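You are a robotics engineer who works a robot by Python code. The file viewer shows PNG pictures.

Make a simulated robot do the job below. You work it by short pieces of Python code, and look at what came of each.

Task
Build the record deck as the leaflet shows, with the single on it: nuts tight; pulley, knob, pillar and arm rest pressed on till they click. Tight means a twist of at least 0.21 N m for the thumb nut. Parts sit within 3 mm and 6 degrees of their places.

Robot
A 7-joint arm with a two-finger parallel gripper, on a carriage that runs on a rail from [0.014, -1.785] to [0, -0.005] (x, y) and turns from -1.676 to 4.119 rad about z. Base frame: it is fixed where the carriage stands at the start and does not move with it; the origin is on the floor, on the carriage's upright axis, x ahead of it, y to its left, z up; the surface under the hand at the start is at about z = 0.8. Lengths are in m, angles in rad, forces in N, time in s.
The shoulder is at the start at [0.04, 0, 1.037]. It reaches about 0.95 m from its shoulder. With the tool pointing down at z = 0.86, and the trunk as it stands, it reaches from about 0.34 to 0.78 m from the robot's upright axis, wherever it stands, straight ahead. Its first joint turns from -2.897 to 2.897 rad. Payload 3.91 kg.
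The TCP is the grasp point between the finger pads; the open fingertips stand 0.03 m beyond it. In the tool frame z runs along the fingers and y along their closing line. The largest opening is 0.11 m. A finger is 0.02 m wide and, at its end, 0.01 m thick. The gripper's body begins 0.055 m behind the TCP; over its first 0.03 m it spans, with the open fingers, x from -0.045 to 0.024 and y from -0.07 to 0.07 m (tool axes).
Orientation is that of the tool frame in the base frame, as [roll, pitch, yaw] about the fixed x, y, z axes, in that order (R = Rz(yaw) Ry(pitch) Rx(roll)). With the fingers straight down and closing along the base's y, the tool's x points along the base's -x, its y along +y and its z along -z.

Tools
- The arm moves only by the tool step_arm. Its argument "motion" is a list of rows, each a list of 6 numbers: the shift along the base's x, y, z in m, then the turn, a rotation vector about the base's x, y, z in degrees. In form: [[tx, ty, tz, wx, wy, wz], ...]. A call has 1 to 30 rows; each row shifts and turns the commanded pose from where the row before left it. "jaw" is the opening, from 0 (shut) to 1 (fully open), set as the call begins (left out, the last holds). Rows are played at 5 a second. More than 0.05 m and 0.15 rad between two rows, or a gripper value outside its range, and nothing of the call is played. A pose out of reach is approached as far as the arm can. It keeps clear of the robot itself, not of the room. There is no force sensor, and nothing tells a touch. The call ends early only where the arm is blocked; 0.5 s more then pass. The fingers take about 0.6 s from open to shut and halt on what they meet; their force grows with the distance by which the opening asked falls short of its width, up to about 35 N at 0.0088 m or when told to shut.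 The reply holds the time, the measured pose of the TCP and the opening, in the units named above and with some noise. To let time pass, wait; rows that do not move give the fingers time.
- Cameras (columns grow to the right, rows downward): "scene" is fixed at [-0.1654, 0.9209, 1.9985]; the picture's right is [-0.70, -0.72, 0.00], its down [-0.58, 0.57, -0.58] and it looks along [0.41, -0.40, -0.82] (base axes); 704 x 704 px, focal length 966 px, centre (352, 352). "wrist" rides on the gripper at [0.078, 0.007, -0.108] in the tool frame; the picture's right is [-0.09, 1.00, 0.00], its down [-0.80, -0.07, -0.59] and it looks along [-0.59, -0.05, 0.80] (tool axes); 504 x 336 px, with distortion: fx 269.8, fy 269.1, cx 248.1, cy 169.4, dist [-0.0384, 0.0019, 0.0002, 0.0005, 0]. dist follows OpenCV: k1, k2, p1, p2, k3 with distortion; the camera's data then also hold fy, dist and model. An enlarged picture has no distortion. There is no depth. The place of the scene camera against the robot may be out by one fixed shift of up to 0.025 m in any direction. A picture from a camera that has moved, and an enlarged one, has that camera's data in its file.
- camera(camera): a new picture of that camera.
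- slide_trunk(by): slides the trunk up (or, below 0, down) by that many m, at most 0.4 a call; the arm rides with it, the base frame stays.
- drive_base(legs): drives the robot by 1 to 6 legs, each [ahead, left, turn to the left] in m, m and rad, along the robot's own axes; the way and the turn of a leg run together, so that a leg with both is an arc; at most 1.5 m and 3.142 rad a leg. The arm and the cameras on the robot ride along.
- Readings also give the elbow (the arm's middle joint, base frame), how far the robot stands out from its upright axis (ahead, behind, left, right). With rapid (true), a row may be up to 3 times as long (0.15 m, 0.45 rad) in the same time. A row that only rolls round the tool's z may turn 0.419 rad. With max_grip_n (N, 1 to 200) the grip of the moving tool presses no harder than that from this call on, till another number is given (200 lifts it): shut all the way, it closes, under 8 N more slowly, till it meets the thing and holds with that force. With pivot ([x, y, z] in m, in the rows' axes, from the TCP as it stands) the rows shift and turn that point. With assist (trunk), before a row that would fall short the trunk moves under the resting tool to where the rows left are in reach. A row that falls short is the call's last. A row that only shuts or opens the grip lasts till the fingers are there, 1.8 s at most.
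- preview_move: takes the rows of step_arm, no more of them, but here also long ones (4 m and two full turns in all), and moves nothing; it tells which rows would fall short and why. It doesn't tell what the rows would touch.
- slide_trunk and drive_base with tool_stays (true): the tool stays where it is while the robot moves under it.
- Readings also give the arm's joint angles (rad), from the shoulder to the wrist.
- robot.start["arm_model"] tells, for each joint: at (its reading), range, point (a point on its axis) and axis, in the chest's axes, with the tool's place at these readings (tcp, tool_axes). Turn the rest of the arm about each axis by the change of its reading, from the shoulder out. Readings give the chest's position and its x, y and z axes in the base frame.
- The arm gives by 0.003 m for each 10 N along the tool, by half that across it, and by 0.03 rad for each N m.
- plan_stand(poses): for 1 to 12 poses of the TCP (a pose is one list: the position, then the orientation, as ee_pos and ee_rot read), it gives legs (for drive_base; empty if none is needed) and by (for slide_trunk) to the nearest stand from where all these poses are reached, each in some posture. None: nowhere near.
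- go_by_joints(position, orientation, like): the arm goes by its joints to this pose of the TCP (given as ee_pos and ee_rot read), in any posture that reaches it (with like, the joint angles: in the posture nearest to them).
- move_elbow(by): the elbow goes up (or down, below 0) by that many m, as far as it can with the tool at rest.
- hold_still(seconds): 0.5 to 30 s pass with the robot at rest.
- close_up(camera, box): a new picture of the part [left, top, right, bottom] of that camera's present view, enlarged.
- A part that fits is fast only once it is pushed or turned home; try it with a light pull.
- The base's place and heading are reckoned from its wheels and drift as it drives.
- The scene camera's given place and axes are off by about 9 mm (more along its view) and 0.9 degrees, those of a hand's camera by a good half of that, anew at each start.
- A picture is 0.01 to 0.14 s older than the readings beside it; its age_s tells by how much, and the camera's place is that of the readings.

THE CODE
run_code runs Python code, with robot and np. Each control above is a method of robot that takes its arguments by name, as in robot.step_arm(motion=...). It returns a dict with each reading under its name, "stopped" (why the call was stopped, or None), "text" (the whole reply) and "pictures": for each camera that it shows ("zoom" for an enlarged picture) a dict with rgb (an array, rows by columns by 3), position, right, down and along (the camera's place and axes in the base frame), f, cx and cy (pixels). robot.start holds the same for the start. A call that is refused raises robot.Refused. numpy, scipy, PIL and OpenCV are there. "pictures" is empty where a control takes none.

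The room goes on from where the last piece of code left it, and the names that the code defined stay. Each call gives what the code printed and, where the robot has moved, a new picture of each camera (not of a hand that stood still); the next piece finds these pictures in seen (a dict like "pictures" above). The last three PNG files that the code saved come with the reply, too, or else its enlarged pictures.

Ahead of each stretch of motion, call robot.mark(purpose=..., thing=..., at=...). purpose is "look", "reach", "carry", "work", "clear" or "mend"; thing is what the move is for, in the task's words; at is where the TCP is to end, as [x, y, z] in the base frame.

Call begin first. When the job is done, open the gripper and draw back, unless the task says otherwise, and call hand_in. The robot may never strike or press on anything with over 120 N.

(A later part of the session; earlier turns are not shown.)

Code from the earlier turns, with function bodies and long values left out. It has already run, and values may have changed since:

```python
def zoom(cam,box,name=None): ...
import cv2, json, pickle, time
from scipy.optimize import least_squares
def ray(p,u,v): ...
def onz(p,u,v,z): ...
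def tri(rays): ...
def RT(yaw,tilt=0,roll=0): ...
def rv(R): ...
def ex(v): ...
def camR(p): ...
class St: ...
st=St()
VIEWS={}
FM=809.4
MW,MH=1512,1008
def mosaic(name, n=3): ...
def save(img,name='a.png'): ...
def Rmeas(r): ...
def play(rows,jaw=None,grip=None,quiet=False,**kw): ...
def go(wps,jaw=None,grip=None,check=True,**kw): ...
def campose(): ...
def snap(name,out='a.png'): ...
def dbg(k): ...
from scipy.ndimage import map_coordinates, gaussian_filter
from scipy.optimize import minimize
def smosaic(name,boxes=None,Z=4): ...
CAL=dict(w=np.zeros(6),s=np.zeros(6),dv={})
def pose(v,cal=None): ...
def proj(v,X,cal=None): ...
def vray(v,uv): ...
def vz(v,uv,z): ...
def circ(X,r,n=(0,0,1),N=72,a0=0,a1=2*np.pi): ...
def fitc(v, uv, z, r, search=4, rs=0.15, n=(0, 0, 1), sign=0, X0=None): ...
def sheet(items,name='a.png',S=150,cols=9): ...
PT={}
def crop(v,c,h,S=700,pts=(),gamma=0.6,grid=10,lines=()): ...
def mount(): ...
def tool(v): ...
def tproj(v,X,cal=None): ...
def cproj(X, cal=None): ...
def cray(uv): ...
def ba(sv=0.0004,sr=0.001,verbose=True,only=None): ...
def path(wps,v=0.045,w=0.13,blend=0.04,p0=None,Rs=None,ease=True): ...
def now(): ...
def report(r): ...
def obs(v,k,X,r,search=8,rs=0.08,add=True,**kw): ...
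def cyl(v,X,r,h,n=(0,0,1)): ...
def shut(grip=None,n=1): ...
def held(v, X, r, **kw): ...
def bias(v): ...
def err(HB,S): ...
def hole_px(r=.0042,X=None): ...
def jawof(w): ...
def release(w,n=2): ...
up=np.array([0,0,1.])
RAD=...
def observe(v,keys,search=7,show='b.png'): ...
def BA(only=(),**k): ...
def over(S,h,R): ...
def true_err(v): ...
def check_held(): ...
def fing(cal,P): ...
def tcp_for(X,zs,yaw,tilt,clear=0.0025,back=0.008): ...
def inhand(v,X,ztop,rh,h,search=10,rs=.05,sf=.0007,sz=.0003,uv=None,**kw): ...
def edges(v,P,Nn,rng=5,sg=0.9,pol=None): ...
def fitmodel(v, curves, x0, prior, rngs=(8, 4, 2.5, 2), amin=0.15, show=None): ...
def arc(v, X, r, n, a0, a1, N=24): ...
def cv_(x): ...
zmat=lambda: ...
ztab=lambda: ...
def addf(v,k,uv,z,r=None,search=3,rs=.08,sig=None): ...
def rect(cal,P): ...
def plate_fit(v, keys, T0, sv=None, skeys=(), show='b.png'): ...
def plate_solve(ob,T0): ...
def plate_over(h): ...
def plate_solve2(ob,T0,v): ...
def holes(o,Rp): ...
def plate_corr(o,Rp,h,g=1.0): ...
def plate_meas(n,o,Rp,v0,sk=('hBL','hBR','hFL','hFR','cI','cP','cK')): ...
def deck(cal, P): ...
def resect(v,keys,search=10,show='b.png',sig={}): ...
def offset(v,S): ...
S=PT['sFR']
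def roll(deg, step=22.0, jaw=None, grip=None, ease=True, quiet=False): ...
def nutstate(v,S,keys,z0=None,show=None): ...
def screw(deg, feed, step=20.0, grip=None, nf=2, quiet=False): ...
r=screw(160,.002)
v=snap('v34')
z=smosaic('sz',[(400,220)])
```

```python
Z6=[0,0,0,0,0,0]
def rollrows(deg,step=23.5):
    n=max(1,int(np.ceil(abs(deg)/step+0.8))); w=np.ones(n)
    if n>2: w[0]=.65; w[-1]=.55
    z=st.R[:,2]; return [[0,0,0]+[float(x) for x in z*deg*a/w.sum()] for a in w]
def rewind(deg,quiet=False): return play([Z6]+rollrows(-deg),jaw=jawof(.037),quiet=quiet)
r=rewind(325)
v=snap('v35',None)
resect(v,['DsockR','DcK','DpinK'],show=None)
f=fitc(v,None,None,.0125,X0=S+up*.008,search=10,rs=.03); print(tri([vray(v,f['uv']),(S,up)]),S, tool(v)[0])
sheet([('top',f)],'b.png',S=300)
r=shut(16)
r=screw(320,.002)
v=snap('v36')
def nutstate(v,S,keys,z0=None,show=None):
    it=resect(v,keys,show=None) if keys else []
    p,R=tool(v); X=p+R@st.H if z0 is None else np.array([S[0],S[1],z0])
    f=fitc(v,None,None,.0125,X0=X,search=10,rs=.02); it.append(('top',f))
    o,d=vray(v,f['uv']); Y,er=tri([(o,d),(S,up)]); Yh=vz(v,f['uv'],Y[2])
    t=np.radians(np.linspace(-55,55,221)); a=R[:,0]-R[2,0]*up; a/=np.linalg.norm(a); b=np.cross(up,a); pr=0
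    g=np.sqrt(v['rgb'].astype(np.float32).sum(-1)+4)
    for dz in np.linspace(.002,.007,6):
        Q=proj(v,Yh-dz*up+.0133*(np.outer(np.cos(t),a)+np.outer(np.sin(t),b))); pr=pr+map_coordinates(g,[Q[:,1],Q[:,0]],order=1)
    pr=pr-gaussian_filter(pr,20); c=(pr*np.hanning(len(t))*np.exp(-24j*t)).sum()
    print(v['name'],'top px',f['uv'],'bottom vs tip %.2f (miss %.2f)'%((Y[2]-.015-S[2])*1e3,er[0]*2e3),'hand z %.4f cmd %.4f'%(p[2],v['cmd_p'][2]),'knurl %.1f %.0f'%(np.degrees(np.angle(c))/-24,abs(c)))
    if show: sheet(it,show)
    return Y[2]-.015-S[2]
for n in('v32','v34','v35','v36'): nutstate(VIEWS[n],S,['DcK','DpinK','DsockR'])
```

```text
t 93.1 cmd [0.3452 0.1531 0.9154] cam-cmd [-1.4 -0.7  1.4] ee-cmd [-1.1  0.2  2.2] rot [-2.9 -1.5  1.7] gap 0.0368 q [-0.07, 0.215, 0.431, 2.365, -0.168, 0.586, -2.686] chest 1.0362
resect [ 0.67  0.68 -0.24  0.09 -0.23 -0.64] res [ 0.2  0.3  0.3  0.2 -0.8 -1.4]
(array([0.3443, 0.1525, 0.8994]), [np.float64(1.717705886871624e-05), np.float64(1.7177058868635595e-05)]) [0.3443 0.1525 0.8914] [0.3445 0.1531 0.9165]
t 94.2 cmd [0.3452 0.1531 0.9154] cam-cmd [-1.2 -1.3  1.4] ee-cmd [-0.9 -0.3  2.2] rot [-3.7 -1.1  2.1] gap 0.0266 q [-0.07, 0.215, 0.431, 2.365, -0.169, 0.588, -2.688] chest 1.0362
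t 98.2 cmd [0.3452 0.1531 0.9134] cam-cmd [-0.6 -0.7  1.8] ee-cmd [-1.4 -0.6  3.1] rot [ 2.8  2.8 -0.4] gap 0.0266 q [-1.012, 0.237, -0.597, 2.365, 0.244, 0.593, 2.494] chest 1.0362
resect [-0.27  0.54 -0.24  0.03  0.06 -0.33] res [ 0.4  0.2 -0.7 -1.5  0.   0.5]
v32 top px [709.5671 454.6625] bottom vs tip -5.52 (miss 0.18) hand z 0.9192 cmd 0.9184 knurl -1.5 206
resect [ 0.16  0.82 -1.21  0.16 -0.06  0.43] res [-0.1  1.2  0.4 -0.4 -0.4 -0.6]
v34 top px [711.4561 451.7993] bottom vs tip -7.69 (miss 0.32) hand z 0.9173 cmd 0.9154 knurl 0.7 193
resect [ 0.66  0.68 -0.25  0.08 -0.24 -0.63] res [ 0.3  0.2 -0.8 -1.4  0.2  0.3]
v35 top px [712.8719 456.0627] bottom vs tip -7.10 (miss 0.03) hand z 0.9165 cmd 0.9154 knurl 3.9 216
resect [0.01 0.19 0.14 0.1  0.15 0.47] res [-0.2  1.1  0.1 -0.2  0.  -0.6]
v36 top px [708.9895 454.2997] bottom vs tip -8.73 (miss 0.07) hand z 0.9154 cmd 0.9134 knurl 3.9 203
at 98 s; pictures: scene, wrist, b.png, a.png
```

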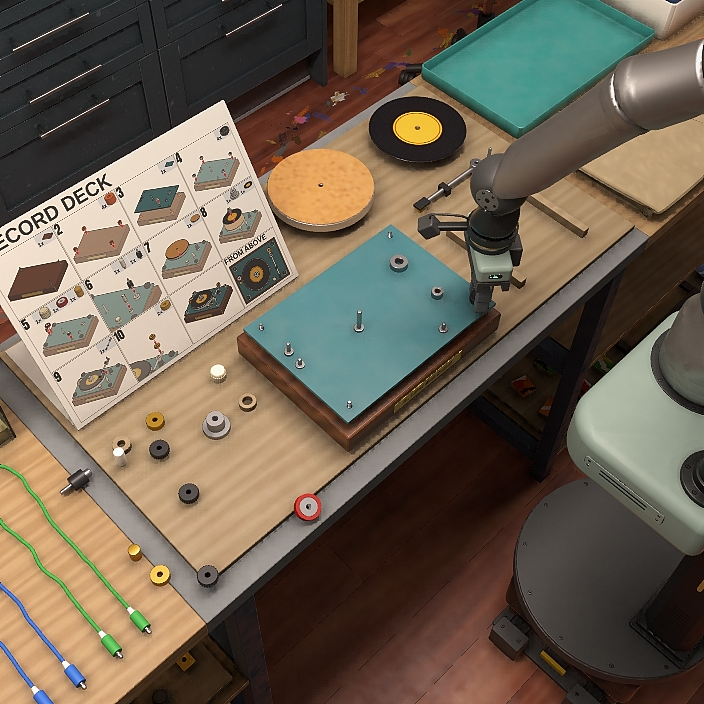

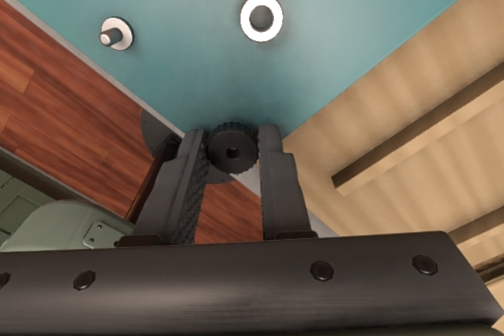

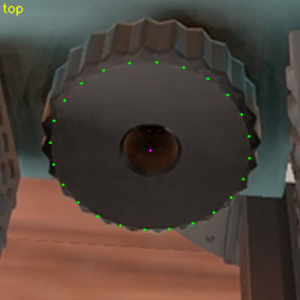

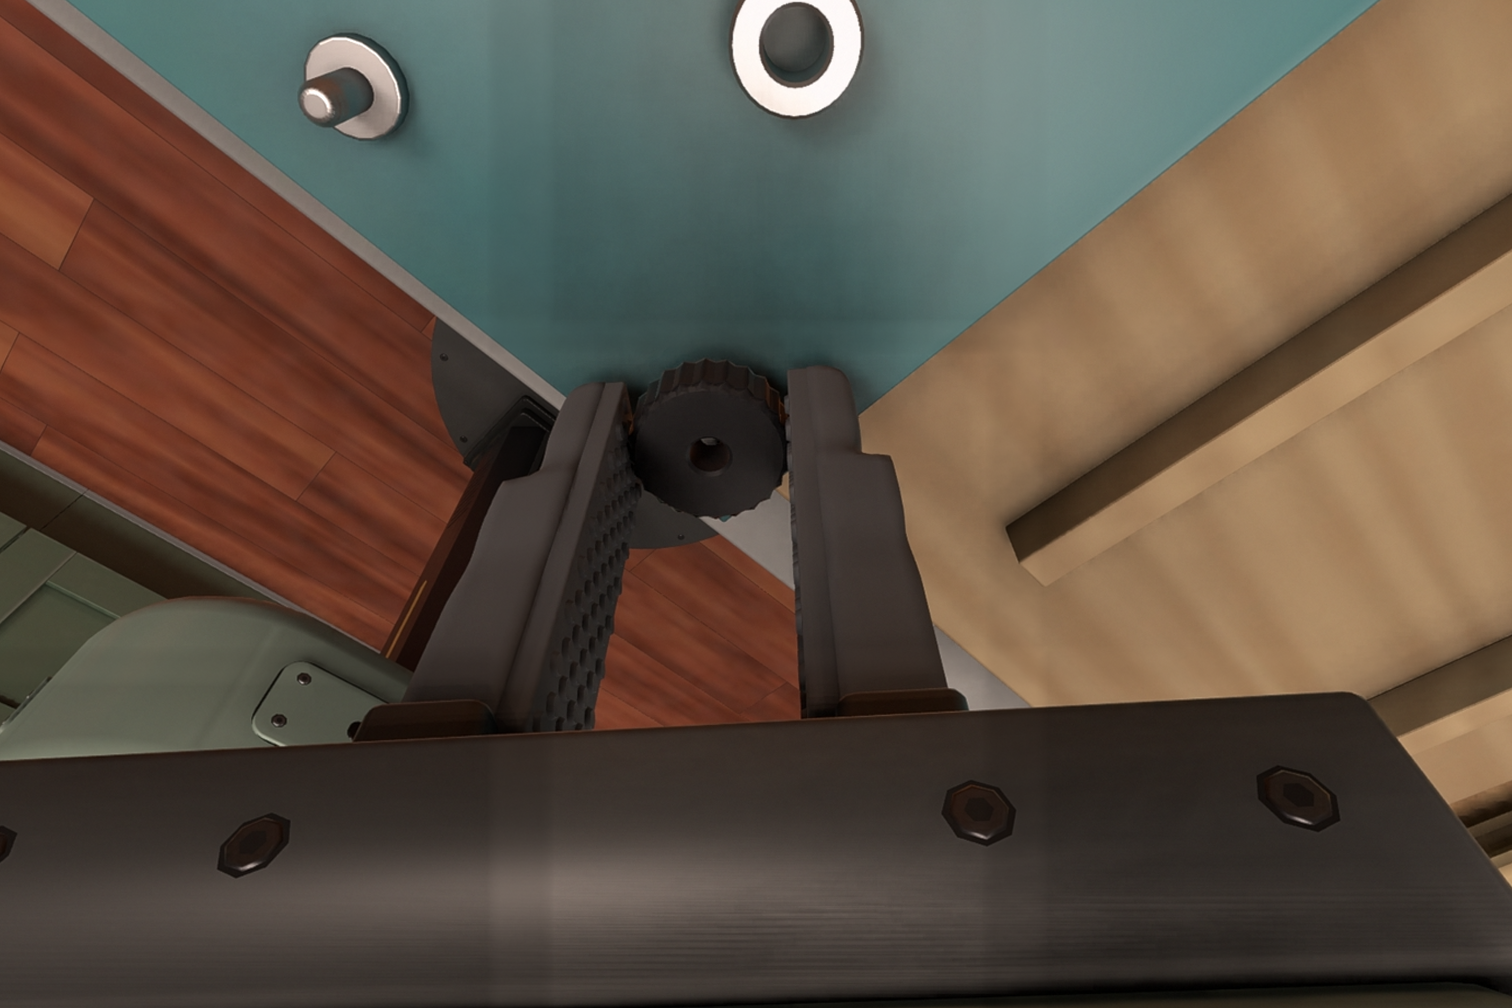

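```python
r=rewind(325)
r=shut(16)
v=snap('v37',None); nutstate(v,S,['DcK','DpinK','DsockR'])
r=screw(190,.001)
v=snap('v38'); nutstate(v,S,['DcK','DpinK','DsockR'])
```

```text
t 102.1 cmd [0.3452 0.1531 0.9134] cam-cmd [ 1.8 -1.5 -0. ] ee-cmd [ 0.5 -0.3 -0.1] rot [-5.8  0.8  0.2] gap 0.0367 q [-0.068, 0.229, 0.431, 2.361, -0.182, 0.579, -2.763] chest 1.0365
t 103.1 cmd [0.3452 0.1531 0.9134] cam-cmd [ 1.8 -1.3  0.1] ee-cmd [ 0.5 -0.1 -0.1] rot [-5.2 -0.2  3. ] gap 0.0266 q [-0.068, 0.229, 0.431, 2.363, -0.182, 0.579, -2.765] chest 1.0365
resect [-0.57  1.12 -0.27  0.03  0.09 -0.39] res [ 0.3  0.2 -0.4 -1.5 -0.   0.6]
v37 top px [711.5297 444.5923] bottom vs tip -17.00 (miss 0.07) hand z 0.9133 cmd 0.9134 knurl -7.2 11
t 106.0 cmd [0.3452 0.1531 0.9124] cam-cmd [-1.5  0.5 -0.6] ee-cmd [-2.7 -0.3  0.7] rot [-0.3  7.2 -4.3] gap 0.0266 q [-0.569, 0.208, -0.112, 2.368, 0.047, 0.574, 0.339] chest 1.0365
resect [-0.47 -0.64 -0.29 -0.07  0.64 -0.55] res [-0.  -0.3  0.5  1.1 -1.8 -1.8]
v38 top px [712.1911 444.1918] bottom vs tip -17.65 (miss 0.49) hand z 0.9115 cmd 0.9124 knurl 2.7 14
at 106 s; pictures: scene, wrist, a.png
```

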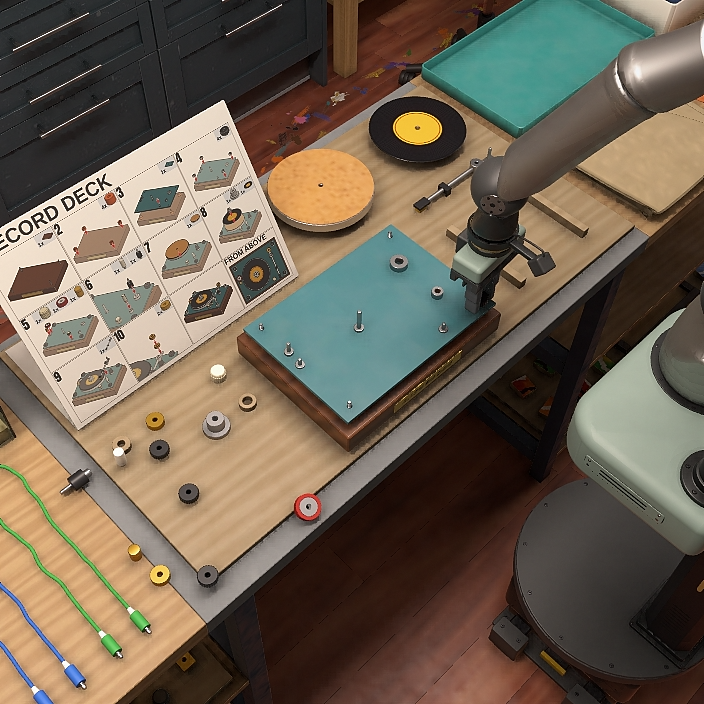

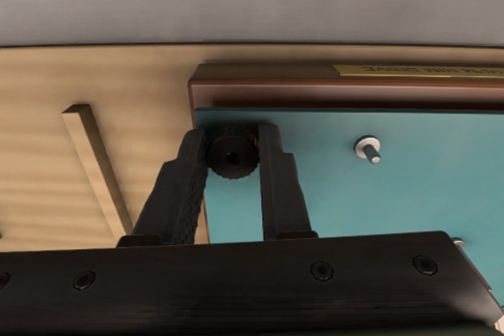

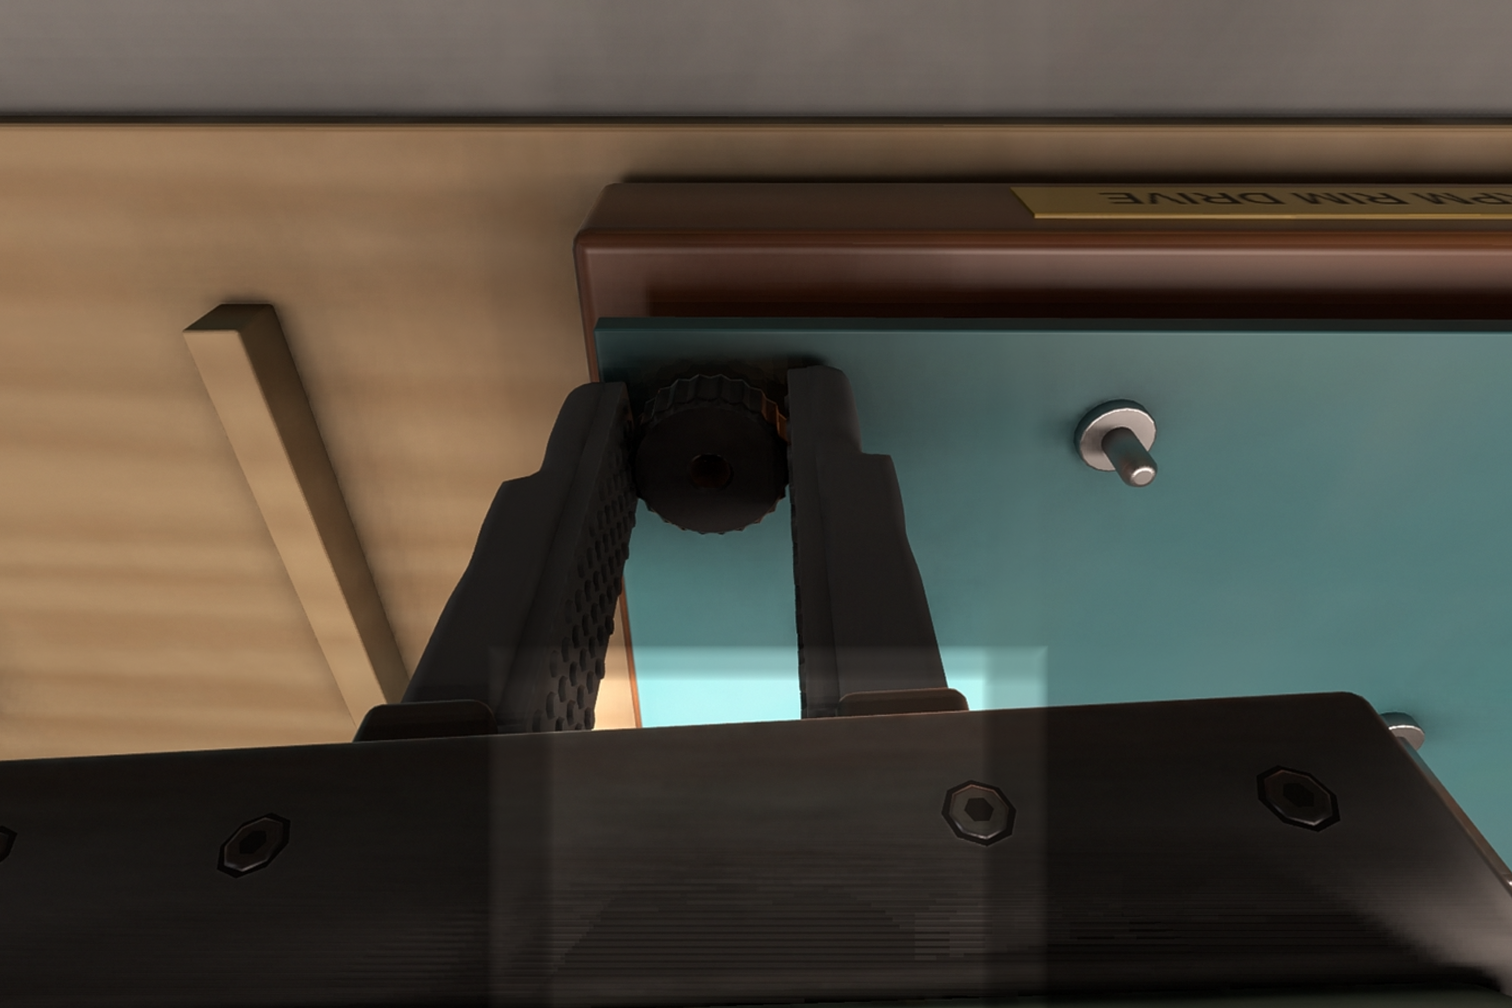

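```python
def zview(name,box,ref):
    p=robot.close_up(camera='wrist',box=box)['pictures']['zoom']
    z=dict(name=ref['name'],cam='wrist',rgb=p['rgb'],f=p['f'],cx=p['cx'],cy=p['cy'],position=ref['position'],right=ref['right'],down=ref['down'],along=ref['along']); return z
def nutfit(v,S,z0,vv=None,out=None):
    # toothed outline: far side of the top, near side of the rim's lower edge. unknown: top z, side shift, phase
    vv=v if vv is None else vv
    p,R=tool(v); a=R[:,0]-R[2,0]*up; a/=np.linalg.norm(a); b=np.cross(up,a)
    im=np.sqrt(vv['rgb'].astype(np.float32)+4); sc=vv['f']/FM
    G=np.sqrt(sum(gaussian_filter(im[...,k],.9*sc,order=o)**2 for k in range(3) for o in((0,1),(1,0))))
    tn=np.radians(np.linspace(-52,52,160)); tf=np.radians(np.linspace(128,232,160))
    def pts(x):
        o=[]
        for t,dz in((tn,.0092),(tf,.0008)):
            u=((t-x[2])*24/(2*np.pi))%1; rr=.0139-.0009*np.sqrt(np.clip(1-(2*u-1)**2,0,1))**1.5
            o.append(proj(vv,np.array([S[0],S[1],x[0]-dz])+x[1]*b+rr[:,None]*(np.outer(np.cos(t),a)+np.outer(np.sin(t),b))))
        return np.vstack(o)
    def sc_(x): Q=pts(x); return -np.sqrt(map_coordinates(G,[Q[:,1],Q[:,0]],order=1)).mean()
    C=[(sc_((z,y,ph)),z,y,ph) for z in z0+np.arange(-.003,.0031,.0003) for y in np.arange(-.0009,.001,.0003) for ph in np.radians(np.arange(0,15,1.5))]
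    x=np.array(min(C)[1:]); k=np.array([1e-3,1e-3,.07]); x=minimize(lambda q:sc_(q*k),x/k,method='Nelder-Mead',options=dict(xatol=.01,fatol=1e-5,initial_simplex=np.vstack([x/k,x/k+.15*np.eye(3)]))).x*k
    print(v['name'],'bottom vs tip %.2f side %.2f phase %.1f'%((x[0]-.015-S[2])*1e3,x[1]*1e3,np.degrees(x[2])%15),'yaw err mrad %.1f'%(rv(R@v['cmd_R'].T)[2]*1e3),'hand-cmd z %.1f'%((p[2]-v['cmd_p'][2])*1e3))
    Q=pts(x); t=crop(vv,Q.mean(0),95*sc,S=340,gamma=.45,grid=0,lines=[Q[:160],Q[160:]])
    return t,x
T=[nutfit(VIEWS[n],S,S[2]+.015+d)[0] for n,d in(('v31',.0013),('v32',-.005),('v33',-.006),('v34',-.007),('v35',-.007),('v36',-.0087),('v37',-.0087),('v38',-.0097))]
save(np.vstack([np.hstack(T[:4]),np.hstack(T[4:])]),'a.png')
z=zview('z',[194,124,278,180],v); save((255*(z['rgb']/255.)**.5).astype(np.uint8),'b.png')
```

```text
v31 bottom vs tip 1.50 side 0.01 phase 5.9 yaw err mrad -3.3 hand-cmd z 0.0
v32 bottom vs tip -5.50 side 0.19 phase 7.0 yaw err mrad -3.2 hand-cmd z 0.7
v33 bottom vs tip -6.72 side 0.52 phase 7.7 yaw err mrad -6.9 hand-cmd z 1.2
v34 bottom vs tip -6.87 side -0.03 phase 7.9 yaw err mrad -0.7 hand-cmd z 1.8
v35 bottom vs tip -7.02 side -0.03 phase 12.5 yaw err mrad 1.0 hand-cmd z 1.1
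v36 bottom vs tip -7.88 side -0.02 phase 13.1 yaw err mrad 0.1 hand-cmd z 2.0
v37 bottom vs tip -7.72 side -0.10 phase 2.5 yaw err mrad 2.6 hand-cmd z -0.2
v38 bottom vs tip -8.52 side -0.57 phase 1.9 yaw err mrad -4.9 hand-cmd z -1.0
at 106 s; pictures: a.png, b.png
```

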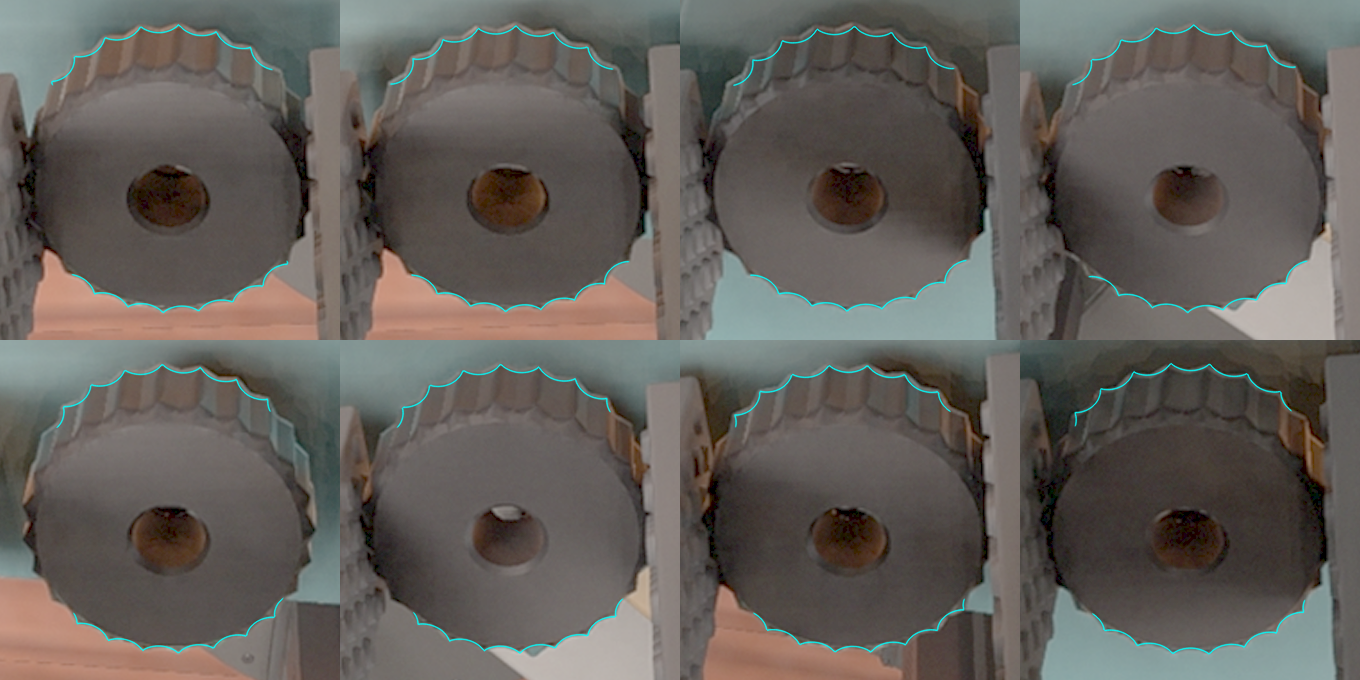

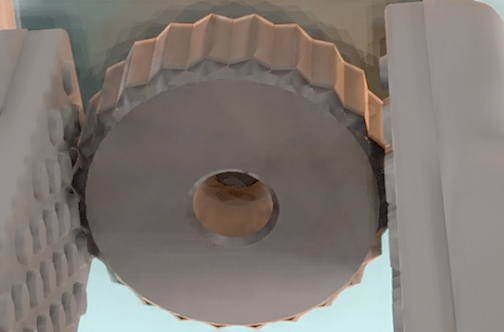

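```python
def nutlook(name,S,keys,dz,tiles):
    v=snap(name,None); resect(v,keys,show=None); t,x=nutfit(v,S,S[2]+.015+dz); tiles.append(t); return x[0]-.015-S[2],np.degrees(x[2])%15
KF=['DcK','DpinK','DsockR']; T=[]
r=roll(150); nutlook('v39',S,KF,-.009,T)
r=play([Z6,[0,0,.0015]+[float(x) for x in st.R[:,2]*-8]]+rollrows(-335),jaw=jawof(.037))
r=shut(16); nutlook('v40',S,KF,-.009,T)
r=screw(200,.0005,nf=1); nutlook('v41',S,KF,-.0095,T)
save(np.hstack(T),'a.png')
```

```text
t 108.0 cmd [0.3452 0.1531 0.9124] cam-cmd [ 0.3 -1.4  0.3] ee-cmd [0.1 0.2 0.3] rot [ 1.2  1.  -5.6] gap 0.0266 q [-1.051, 0.253, -0.635, 2.365, 0.274, 0.588, 2.737] chest 1.0371
resect [ 0.47  1.7  -0.55  0.04 -0.28 -0.49] res [ 0.1  0.2 -0.1 -1.6 -0.   0.3]
v39 bottom vs tip -8.54 side 0.05 phase 2.0 yaw err mrad -6.1 hand-cmd z -0.3
t 112.3 cmd [0.3452 0.1531 0.9139] cam-cmd [-0.7 -0.6  2.5] ee-cmd [-1.3 -0.8  2. ] rot [-0.4  0.6  7.6] gap 0.0366 q [-0.068, 0.216, 0.429, 2.365, -0.162, 0.586, -2.838] chest 1.0372
t 113.0 cmd [0.3452 0.1531 0.9139] cam-cmd [-0.1 -0.8  1.4] ee-cmd [-1.1 -1.   2. ] rot [1.  1.7 1.7] gap 0.0275 q [-0.07, 0.216, 0.428, 2.365, -0.162, 0.586, -2.833] chest 1.0372
resect [-0.09  0.19  0.13  0.07  0.15 -0.68] res [ 0.2  0.3 -1.  -1.2  0.4  0.4]
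v40 bottom vs tip -9.21 side 0.05 phase 4.0 yaw err mrad 1.1 hand-cmd z 1.5
t 115.6 cmd [0.3452 0.1531 0.9134] cam-cmd [-0.7  0.   1. ] ee-cmd [-1.7 -1.   1.3] rot [-4.3  3.3  1.6] gap 0.027 q [-0.656, 0.206, -0.201, 2.365, 0.068, 0.578, 0.435] chest 1.0375
resect [-0.43 -0.25  0.39 -0.16  0.01 -0.06] res [-0.2 -0.9  0.4  0.3 -5.7  4.6]
v41 bottom vs tip -9.18 side -0.02 phase 5.1 yaw err mrad 1.5 hand-cmd z 1.4
at 116 s; pictures: scene, wrist, a.png
```

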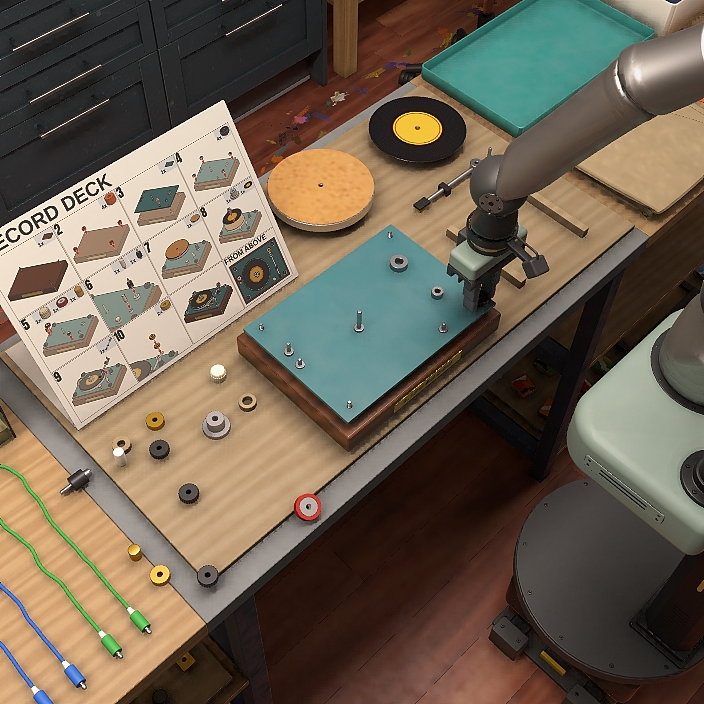

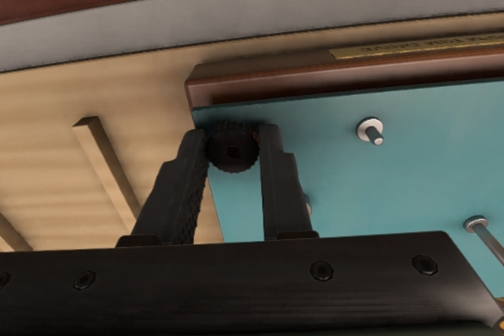

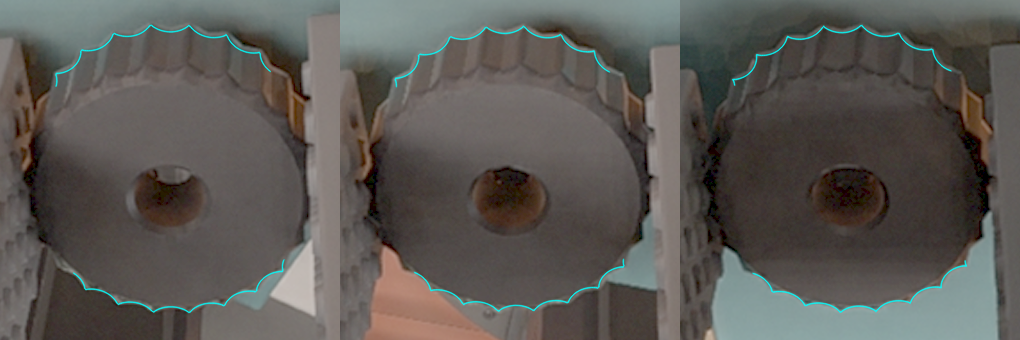

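```python
T=[]; KF=['DcK','DpinK']
r=roll(52); d,ph=nutlook('v42',S,KF,-.0095,T)
if abs((ph-5.1+7.5)%15-7.5)<1.5:
    r=roll(52); d,ph2=nutlook('v43',S,KF,-.0095,T)
save(np.hstack(T),'a.png')
```

```text
t 116.8 cmd [0.3452 0.1531 0.9134] cam-cmd [-0.3 -0.2  1.7] ee-cmd [-1.5 -0.9  1.2] rot [-1.   2.9  1.5] gap 0.027 q [-0.792, 0.215, -0.351, 2.365, 0.131, 0.583, 1.279] chest 1.0374
resect [-0.69  0.17 -0.05  0.02  0.32  0.03] res [-1.7 -0.1  0.7  0. ]
v42 bottom vs tip -9.20 side 0.04 phase 5.2 yaw err mrad 1.5 hand-cmd z 1.6
t 117.9 cmd [0.3452 0.1531 0.9134] cam-cmd [-1.3 -0.9  1. ] ee-cmd [-1.4 -0.9  0.9] rot [-0.3 -2.5 -1.3] gap 0.027 q [-0.941, 0.229, -0.511, 2.368, 0.202, 0.581, 2.121] chest 1.0375
Traceback (most recent call last):
  File "code66", line 5, in <module>
    r=roll(52); d,ph2=nutlook('v43',S,KF,-.0095,T)
                      ~~~~~~~^^^^^^^^^^^^^^^^^^^^^
  File "code65", line 3, in nutlook
    v=snap(name,None); resect(v,keys,show=None); t,x=nutfit(v,S,S[2]+.015+dz); tiles.append(t); return x[0]-.015-S[2],np.degrees(x[2])%15
                       ~~~~~~^^^^^^^^^^^^^^^^^^
  File "code56", line 11, in resect
    s=least_squares(res,np.zeros(6),x_scale=1e-3,loss='cauchy',f_scale=1.5); CAL['dv'][v['name']]=s.x
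  File "code56", line 10, in res
    return np.r_[np.concatenate([(proj(v,X,cal)-uv)/sg for X,uv,sg in ob]),x[:3]/.0006,x[3:]/.0012]
                 ~~~~~~~~~~~~~~^^^^^^^^^^^^^^^^^^^^^^^^^^^^^^^^^^^^^^^^^^^
ValueError: need at least one array to concatenate
at 118 s; pictures: scene, wrist, 711_zoom.png, 712_zoom.png, 713_zoom.png
```

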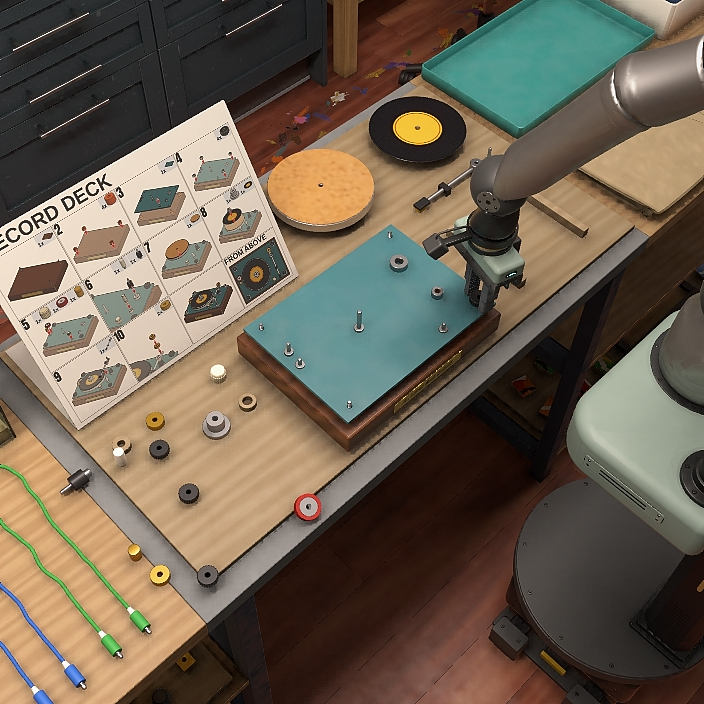

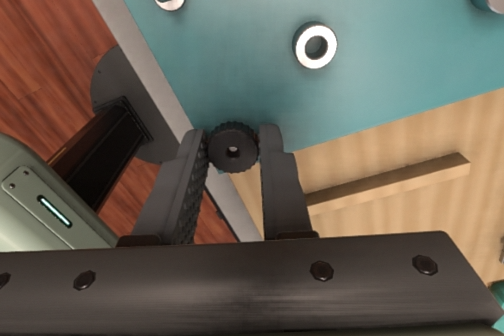

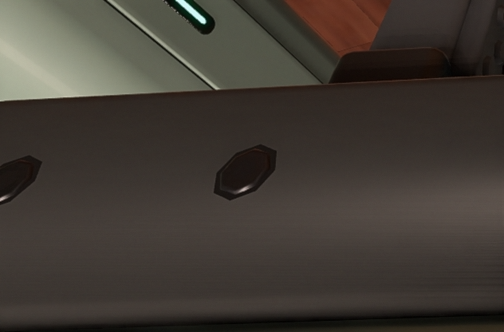

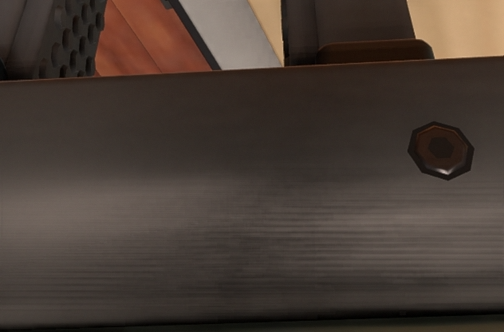

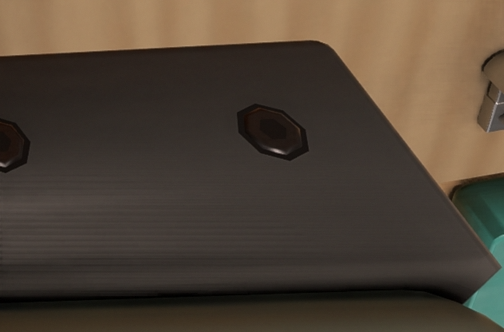

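```python
def visible(v,X,m=25):
    o,R=pose(v)
    if (X-o)@R[:,2]<.02: return False
    u,w=proj(v,X); g=v['gap']
    if not(m<u<MW-m and m<w<760-u*.05-m): return False
    # the fingers
    p,Rt_=tool(v)
    for s in(-1,1):
        B=np.array([[x,s*(g/2+y),z] for x in(-.011,.011) for y,z in((0,.028),(.011,.028),(0,-.055),(.018,-.055),(.017,0))])
        if cv2.pointPolygonTest(cv2.convexHull(cproj(B).astype(np.float32)),(float(u),float(w)),True)>-m: return False
    if 620<u<800 and 330<w<540 and g<.035: return False
    return True
def resect(v,keys,search=10,show='b.png',sig={}):
    it=[];ob=[]; CAL['dv'].pop(v['name'],None)
    for k in keys:
        if not visible(v,PT[k],m=max(12,RAD[k]*FM/np.linalg.norm(PT[k]-pose(v)[0])*.7)): continue
        uv=proj(v,PT[k])
        f=fitc(v,None,None,RAD[k],X0=PT[k],search=search,rs=.04 if RAD[k]>.006 else .08); it.append((f"{v['name']} {k} %.0f,%.0f"%tuple(f['uv']-uv),f)); ob.append((PT[k],f['uv'],sig.get(k,.8)))
    if not ob: print('no landmarks'); return it
    def res(x):
        cal=dict(w=CAL['w'],s=CAL['s'],dv={v['name']:x})
        return np.r_[np.concatenate([(proj(v,X,cal)-uv)/sg for X,uv,sg in ob]),x[:3]/.0006,x[3:]/.0012]
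    s=least_squares(res,np.zeros(6),x_scale=1e-3,loss='cauchy',f_scale=1.5); CAL['dv'][v['name']]=s.x
    print('resect',[l.split()[1] for l,_ in it],np.round(s.x*1e3,2),'res',np.round(s.fun[:-6],1))
    if show and it: sheet(it,show)
    return it
KF=['DcK','DpinK','DsockR','DsockP','DcS','DcI','DcP','DpinI','DpinP']
v=VIEWS['v43']; resect(v,KF); t,x=nutfit(v,S,S[2]+.0055); T.append(t); save(np.hstack(T),'a.png')
```

```text
resect ['DsockR'] [ 0.55  0.72 -0.06  0.22 -0.19  0.08] res [ 0.1 -0.1]
v43 bottom vs tip -9.75 side -0.02 phase 5.2 yaw err mrad -1.2 hand-cmd z 0.9
at 118 s; pictures: b.png, a.png
```

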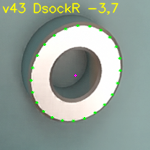

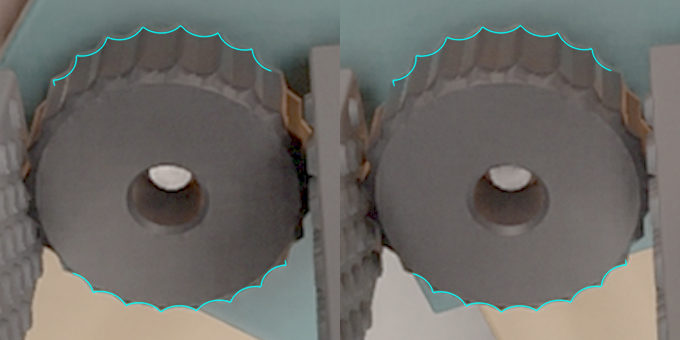

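```python
T=[]
r=roll(47); d,ph=nutlook('v44',S,KF,-.0097,T)
save(np.hstack(T),'a.png')
```

```text
t 119.2 cmd [0.3452 0.1531 0.9134] cam-cmd [-0.7 -0.9  2. ] ee-cmd [-1.2 -1.   0.8] rot [-1.4 -2.5  0.2] gap 0.027 q [-1.124, 0.26, -0.716, 2.367, 0.304, 0.595, 2.841] chest 1.0373
resect ['DcK', 'DpinK', 'DsockR'] [ 0.24  0.43 -0.86 -0.04 -0.23 -0.3 ] res [ 0.5  0.3 -0.3 -1.4 -0.2  0.3]
v44 bottom vs tip -9.51 side -0.15 phase 5.9 yaw err mrad -0.1 hand-cmd z 1.1
at 119 s; pictures: scene, wrist, a.png
```

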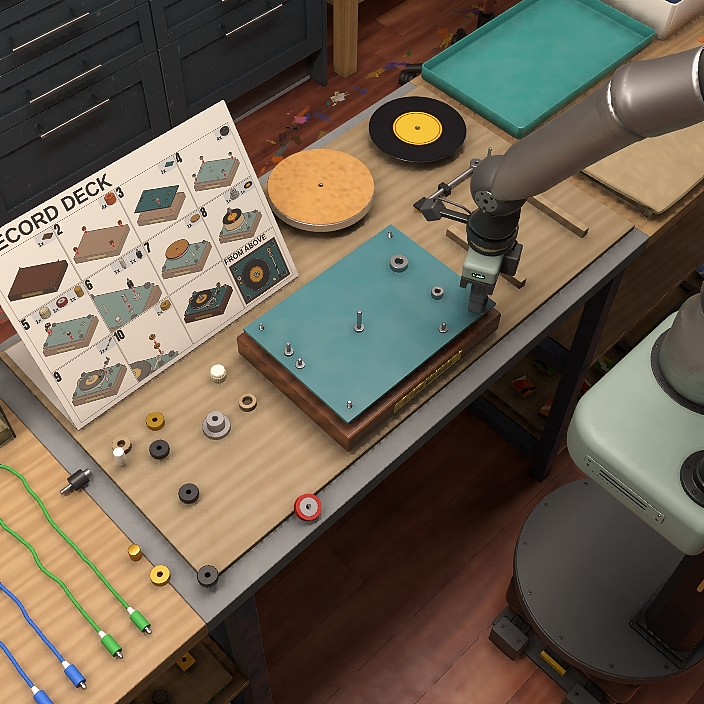

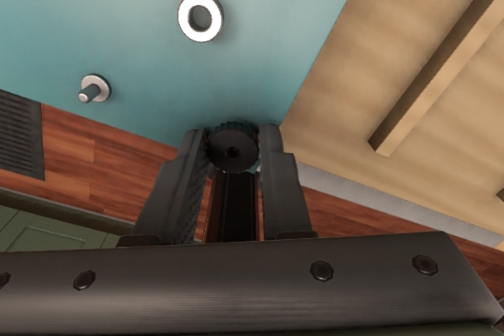

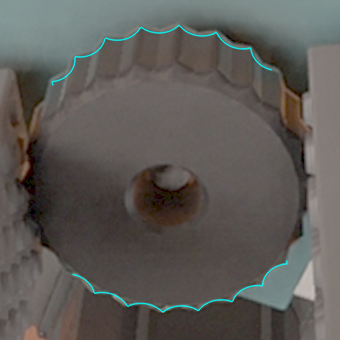

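```python
T=[]
r=rewind(280); r=shut(16); d,ph0=nutlook('v45',S,KF,-.0097,T)
tot=0
for i,a in enumerate((67,37,37,37,37)):
    r=roll(a); tot+=a; d,ph=nutlook('v46%d'%i,S,KF,-.0099,T)
    ye=rv(st.mR@st.R.T)[2]
    if abs((ph-ph0+7.5)%15-7.5)>1.8 or ye>.008: break
print(tot)
save(np.hstack(T),'a.png')
```

```text
t 122.7 cmd [0.3452 0.1531 0.9134] cam-cmd [-0.6 -0.7  0.5] ee-cmd [-0.2 -0.4 -0.4] rot [-2.1 -0.4  8.4] gap 0.0372 q [-0.246, 0.211, 0.239, 2.365, -0.098, 0.574, -1.665] chest 1.0373
t 123.7 cmd [0.3452 0.1531 0.9134] cam-cmd [-1.3 -0.3  0.8] ee-cmd [-0.8 -0.7  0.3] rot [ 1.3 -3.8  4.6] gap 0.0271 q [-0.244, 0.208, 0.239, 2.37, -0.093, 0.569, -1.665] chest 1.0373
resect ['DsockR', 'DcS'] [ 0.3  -1.25 -0.31 -0.24 -0.1   0.43] res [-0.3 -0.6  0.4  0.4]
v45 bottom vs tip -9.70 side -0.48 phase 10.4 yaw err mrad 5.0 hand-cmd z 0.4
t 125.0 cmd [0.3452 0.1531 0.9134] cam-cmd [-1.5 -1.1 -0.1] ee-cmd [-1.1 -0.5  0.1] rot [-4.3 -0.7 -5.8] gap 0.0271 q [-0.48, 0.206, -0.01, 2.367, -0.005, 0.572, -0.569] chest 1.0373
no landmarks
v460 bottom vs tip -10.38 side -0.04 phase 9.9 yaw err mrad -5.8 hand-cmd z -0.1
t 126.4 cmd [0.3452 0.1531 0.9134] cam-cmd [-0.7 -0.6 -0.1] ee-cmd [-1.1 -0.4 -0. ] rot [-3.1 -1.5  2.8] gap 0.0271 q [-0.571, 0.204, -0.11, 2.368, 0.035, 0.571, 0.03] chest 1.0372
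resect ['DcK', 'DpinK'] [-0.43 -0.02 -0.18 -0.07  0.27  0.12] res [ 0.1 -0.6 -0.1  0.4]
v461 bottom vs tip -9.87 side 0.13 phase 9.8 yaw err mrad 2.9 hand-cmd z -0.3
t 127.4 cmd [0.3452 0.1531 0.9134] cam-cmd [-0.4 -0.5  0.7] ee-cmd [-1.3 -0.4  0.7] rot [-0.8 -5.1  4.1] gap 0.0273 q [-0.663, 0.204, -0.209, 2.372, 0.073, 0.567, 0.637] chest 1.0373
resect ['DcK', 'DpinK'] [-0.96  0.13 -0.11  0.02  0.33  0.11] res [-0.4 -1.   0.4  0.6]
v462 bottom vs tip -9.88 side 0.02 phase 2.6 yaw err mrad 4.2 hand-cmd z 0.5
141
at 127 s; pictures: scene, wrist, a.png
```

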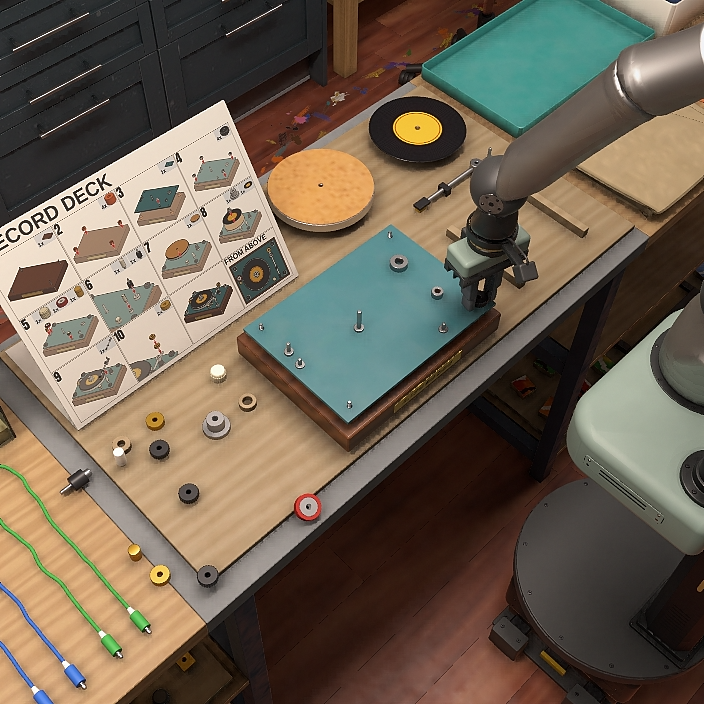

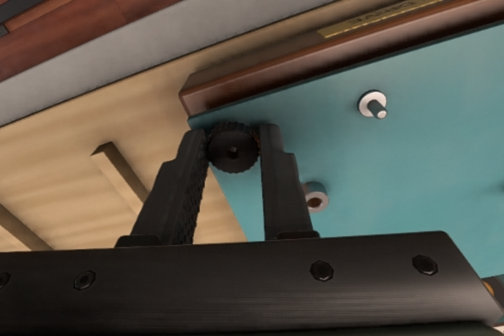

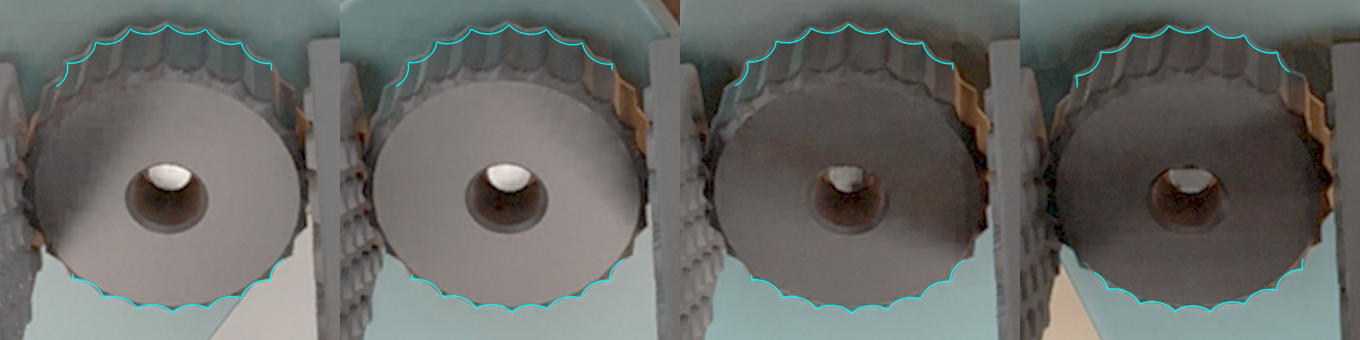

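```python
T=[]
r=play([Z6]+rollrows(10,step=5),jaw=0,grip=26); d,ph=nutlook('v47',S,KF,-.0099,T)
print('ee yaw err',rv(Rmeas(r)@st.R.T)[2]*1e3)
save(np.hstack(T),'a.png')
```

```text
t 128.5 cmd [0.3452 0.1531 0.9134] cam-cmd [-0.9 -0.6  1. ] ee-cmd [-1.3  0.8  2.4] rot [-1.6 -4.3  6.3] gap 0.0268 q [-0.689, 0.204, -0.237, 2.37, 0.082, 0.569, 0.799] chest 1.0373
resect ['DcK', 'DpinK', 'DsockR'] [-0.24  0.33 -0.02  0.09  0.18  0.2 ] res [-0.6 -0.7  0.4  0.5  0.2 -0. ]
v47 bottom vs tip -9.71 side -0.13 phase 12.3 yaw err mrad 6.5 hand-cmd z 1.0
ee yaw err 7.285171653210405
at 128 s; pictures: scene, wrist, a.png
```

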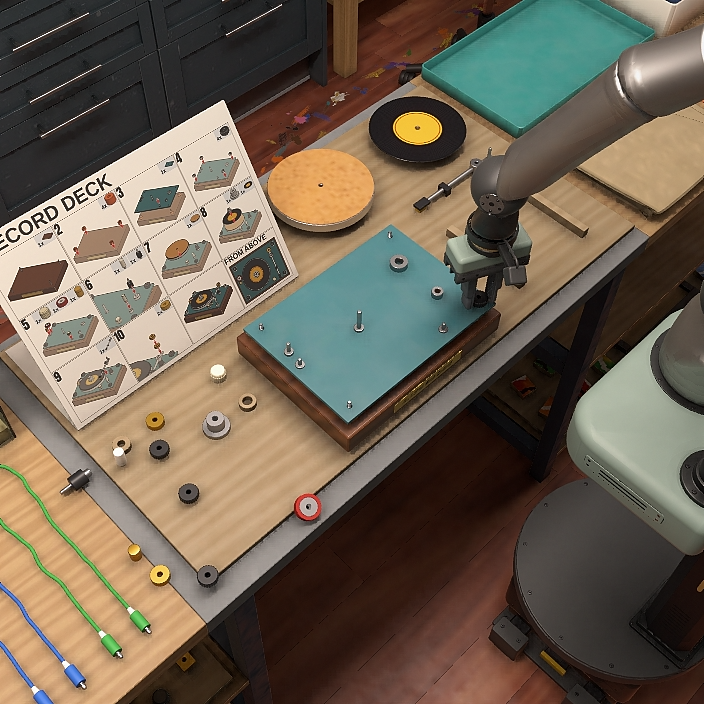

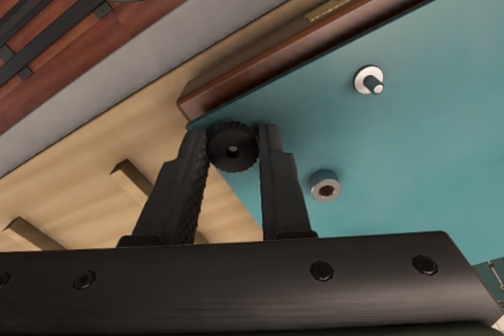

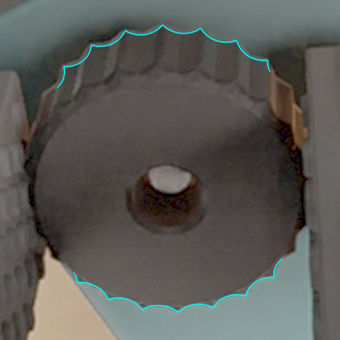

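```python
T=[]
r=play([Z6]+rollrows(10,step=5),jaw=0,grip=200); d,ph=nutlook('v48',S,KF,-.0099,T)
print('ee yaw err',rv(Rmeas(r)@st.R.T)[2]*1e3)
save(np.hstack(T),'a.png')
```

```text
t 129.6 cmd [0.3452 0.1531 0.9134] cam-cmd [-0.5  0.3  0.8] ee-cmd [-1.3  0.8  2.4] rot [ 0.2  2.3 15.8] gap 0.0261 q [-0.71, 0.208, -0.262, 2.368, 0.099, 0.576, 0.948] chest 1.0373
resect ['DcK', 'DpinK', 'DsockR'] [-0.38 -0.43  0.19 -0.25  0.15 -0.1 ] res [-1.  -0.8  0.7  0.4 -0.1  0.3]
v48 bottom vs tip -9.69 side -0.18 phase 13.8 yaw err mrad 15.7 hand-cmd z 1.0
ee yaw err 13.818994205366968
at 130 s; pictures: scene, wrist, a.png
```

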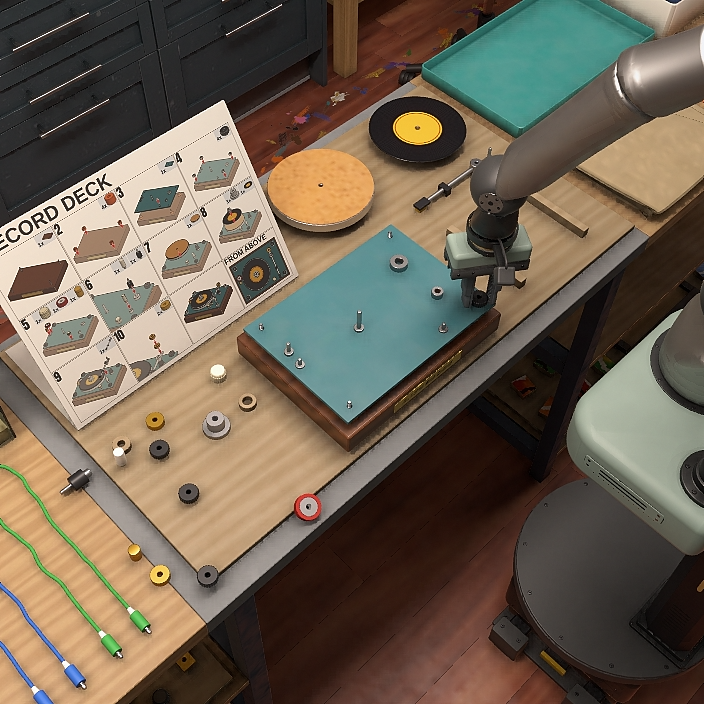

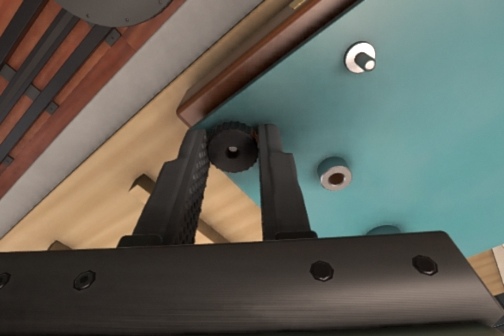

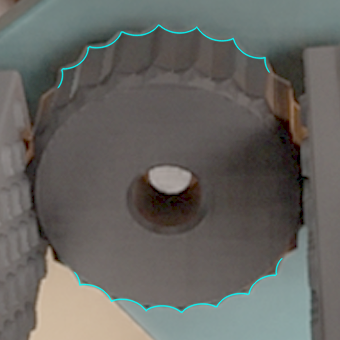

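```python
s0=VIEWS['s0']
br=vz(s0,(160+2*517,320+2*394),zmat()); bl=vz(s0,(160+2*77,320+2*700),zmat()); print(br,bl,vz(VIEWS['v11'],(995,462),zmat()))
o_,d_=vray(s0,(160+2*367,320+2*40)); tr=o_+d_*(br[1]-o_[1])/d_[1]; print(tr)
for k,yaw,tilt in(('n3',58,5),('n4',69,6),('n2',54,14)):
    P,Rg=tcp_for(PT[k],zmat(),yaw,tilt,clear=.004); W=P-.205*Rg[:,2]; print(k,P,np.linalg.norm(W-[.039,0,1.037]))
print(st.p,np.degrees(np.arctan2(-st.R[1,0],-st.R[0,0])))
```

```text
[0.6084 0.2744 0.8135] [0.6109 0.6927 0.8135] [0.6101 0.2766 0.8135]
[0.7571 0.2744 1.0786]
n3 [0.4178 0.6431 0.8456] 0.7286126779264839
n4 [0.3081 0.6987 0.8457] 0.7273651428257856
n2 [0.4979 0.6277 0.8463] 0.7280383410028163
[0.3452 0.1531 0.9134] -33.99999999999938
at 130 s; pictures: none, as the robot has not moved
```

```python
robot.mark(purpose='clear',thing='thumb nut',at=list(st.p+[0,0,.05]))
release(0.042)
P,Rg=tcp_for(PT['n4'],zmat(),69,6,clear=.004)
robot.mark(purpose='reach',thing='thumb nut',at=list(P))
r=go([(st.p+0.05*up,RT(-28),0.03),((0.32,0.58,0.955),RT(58,5)),(P+0.075*up,Rg),(P+0.03*up,Rg,0.025)],w=.14)
v=snap('v49')
```

```text
t 135.0 cmd [0.3081 0.6987 0.8757] cam-cmd [-0.7  0.4  1.2] ee-cmd [-2.3  0.6  1.5] rot [ 1.  -0.   1.1] gap 0.042 q [-1.15, 1.218, 0.19, 0.614, -0.19, 1.215, 0.059] chest 1.0377
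at 135 s; pictures: scene, wrist, a.png
```

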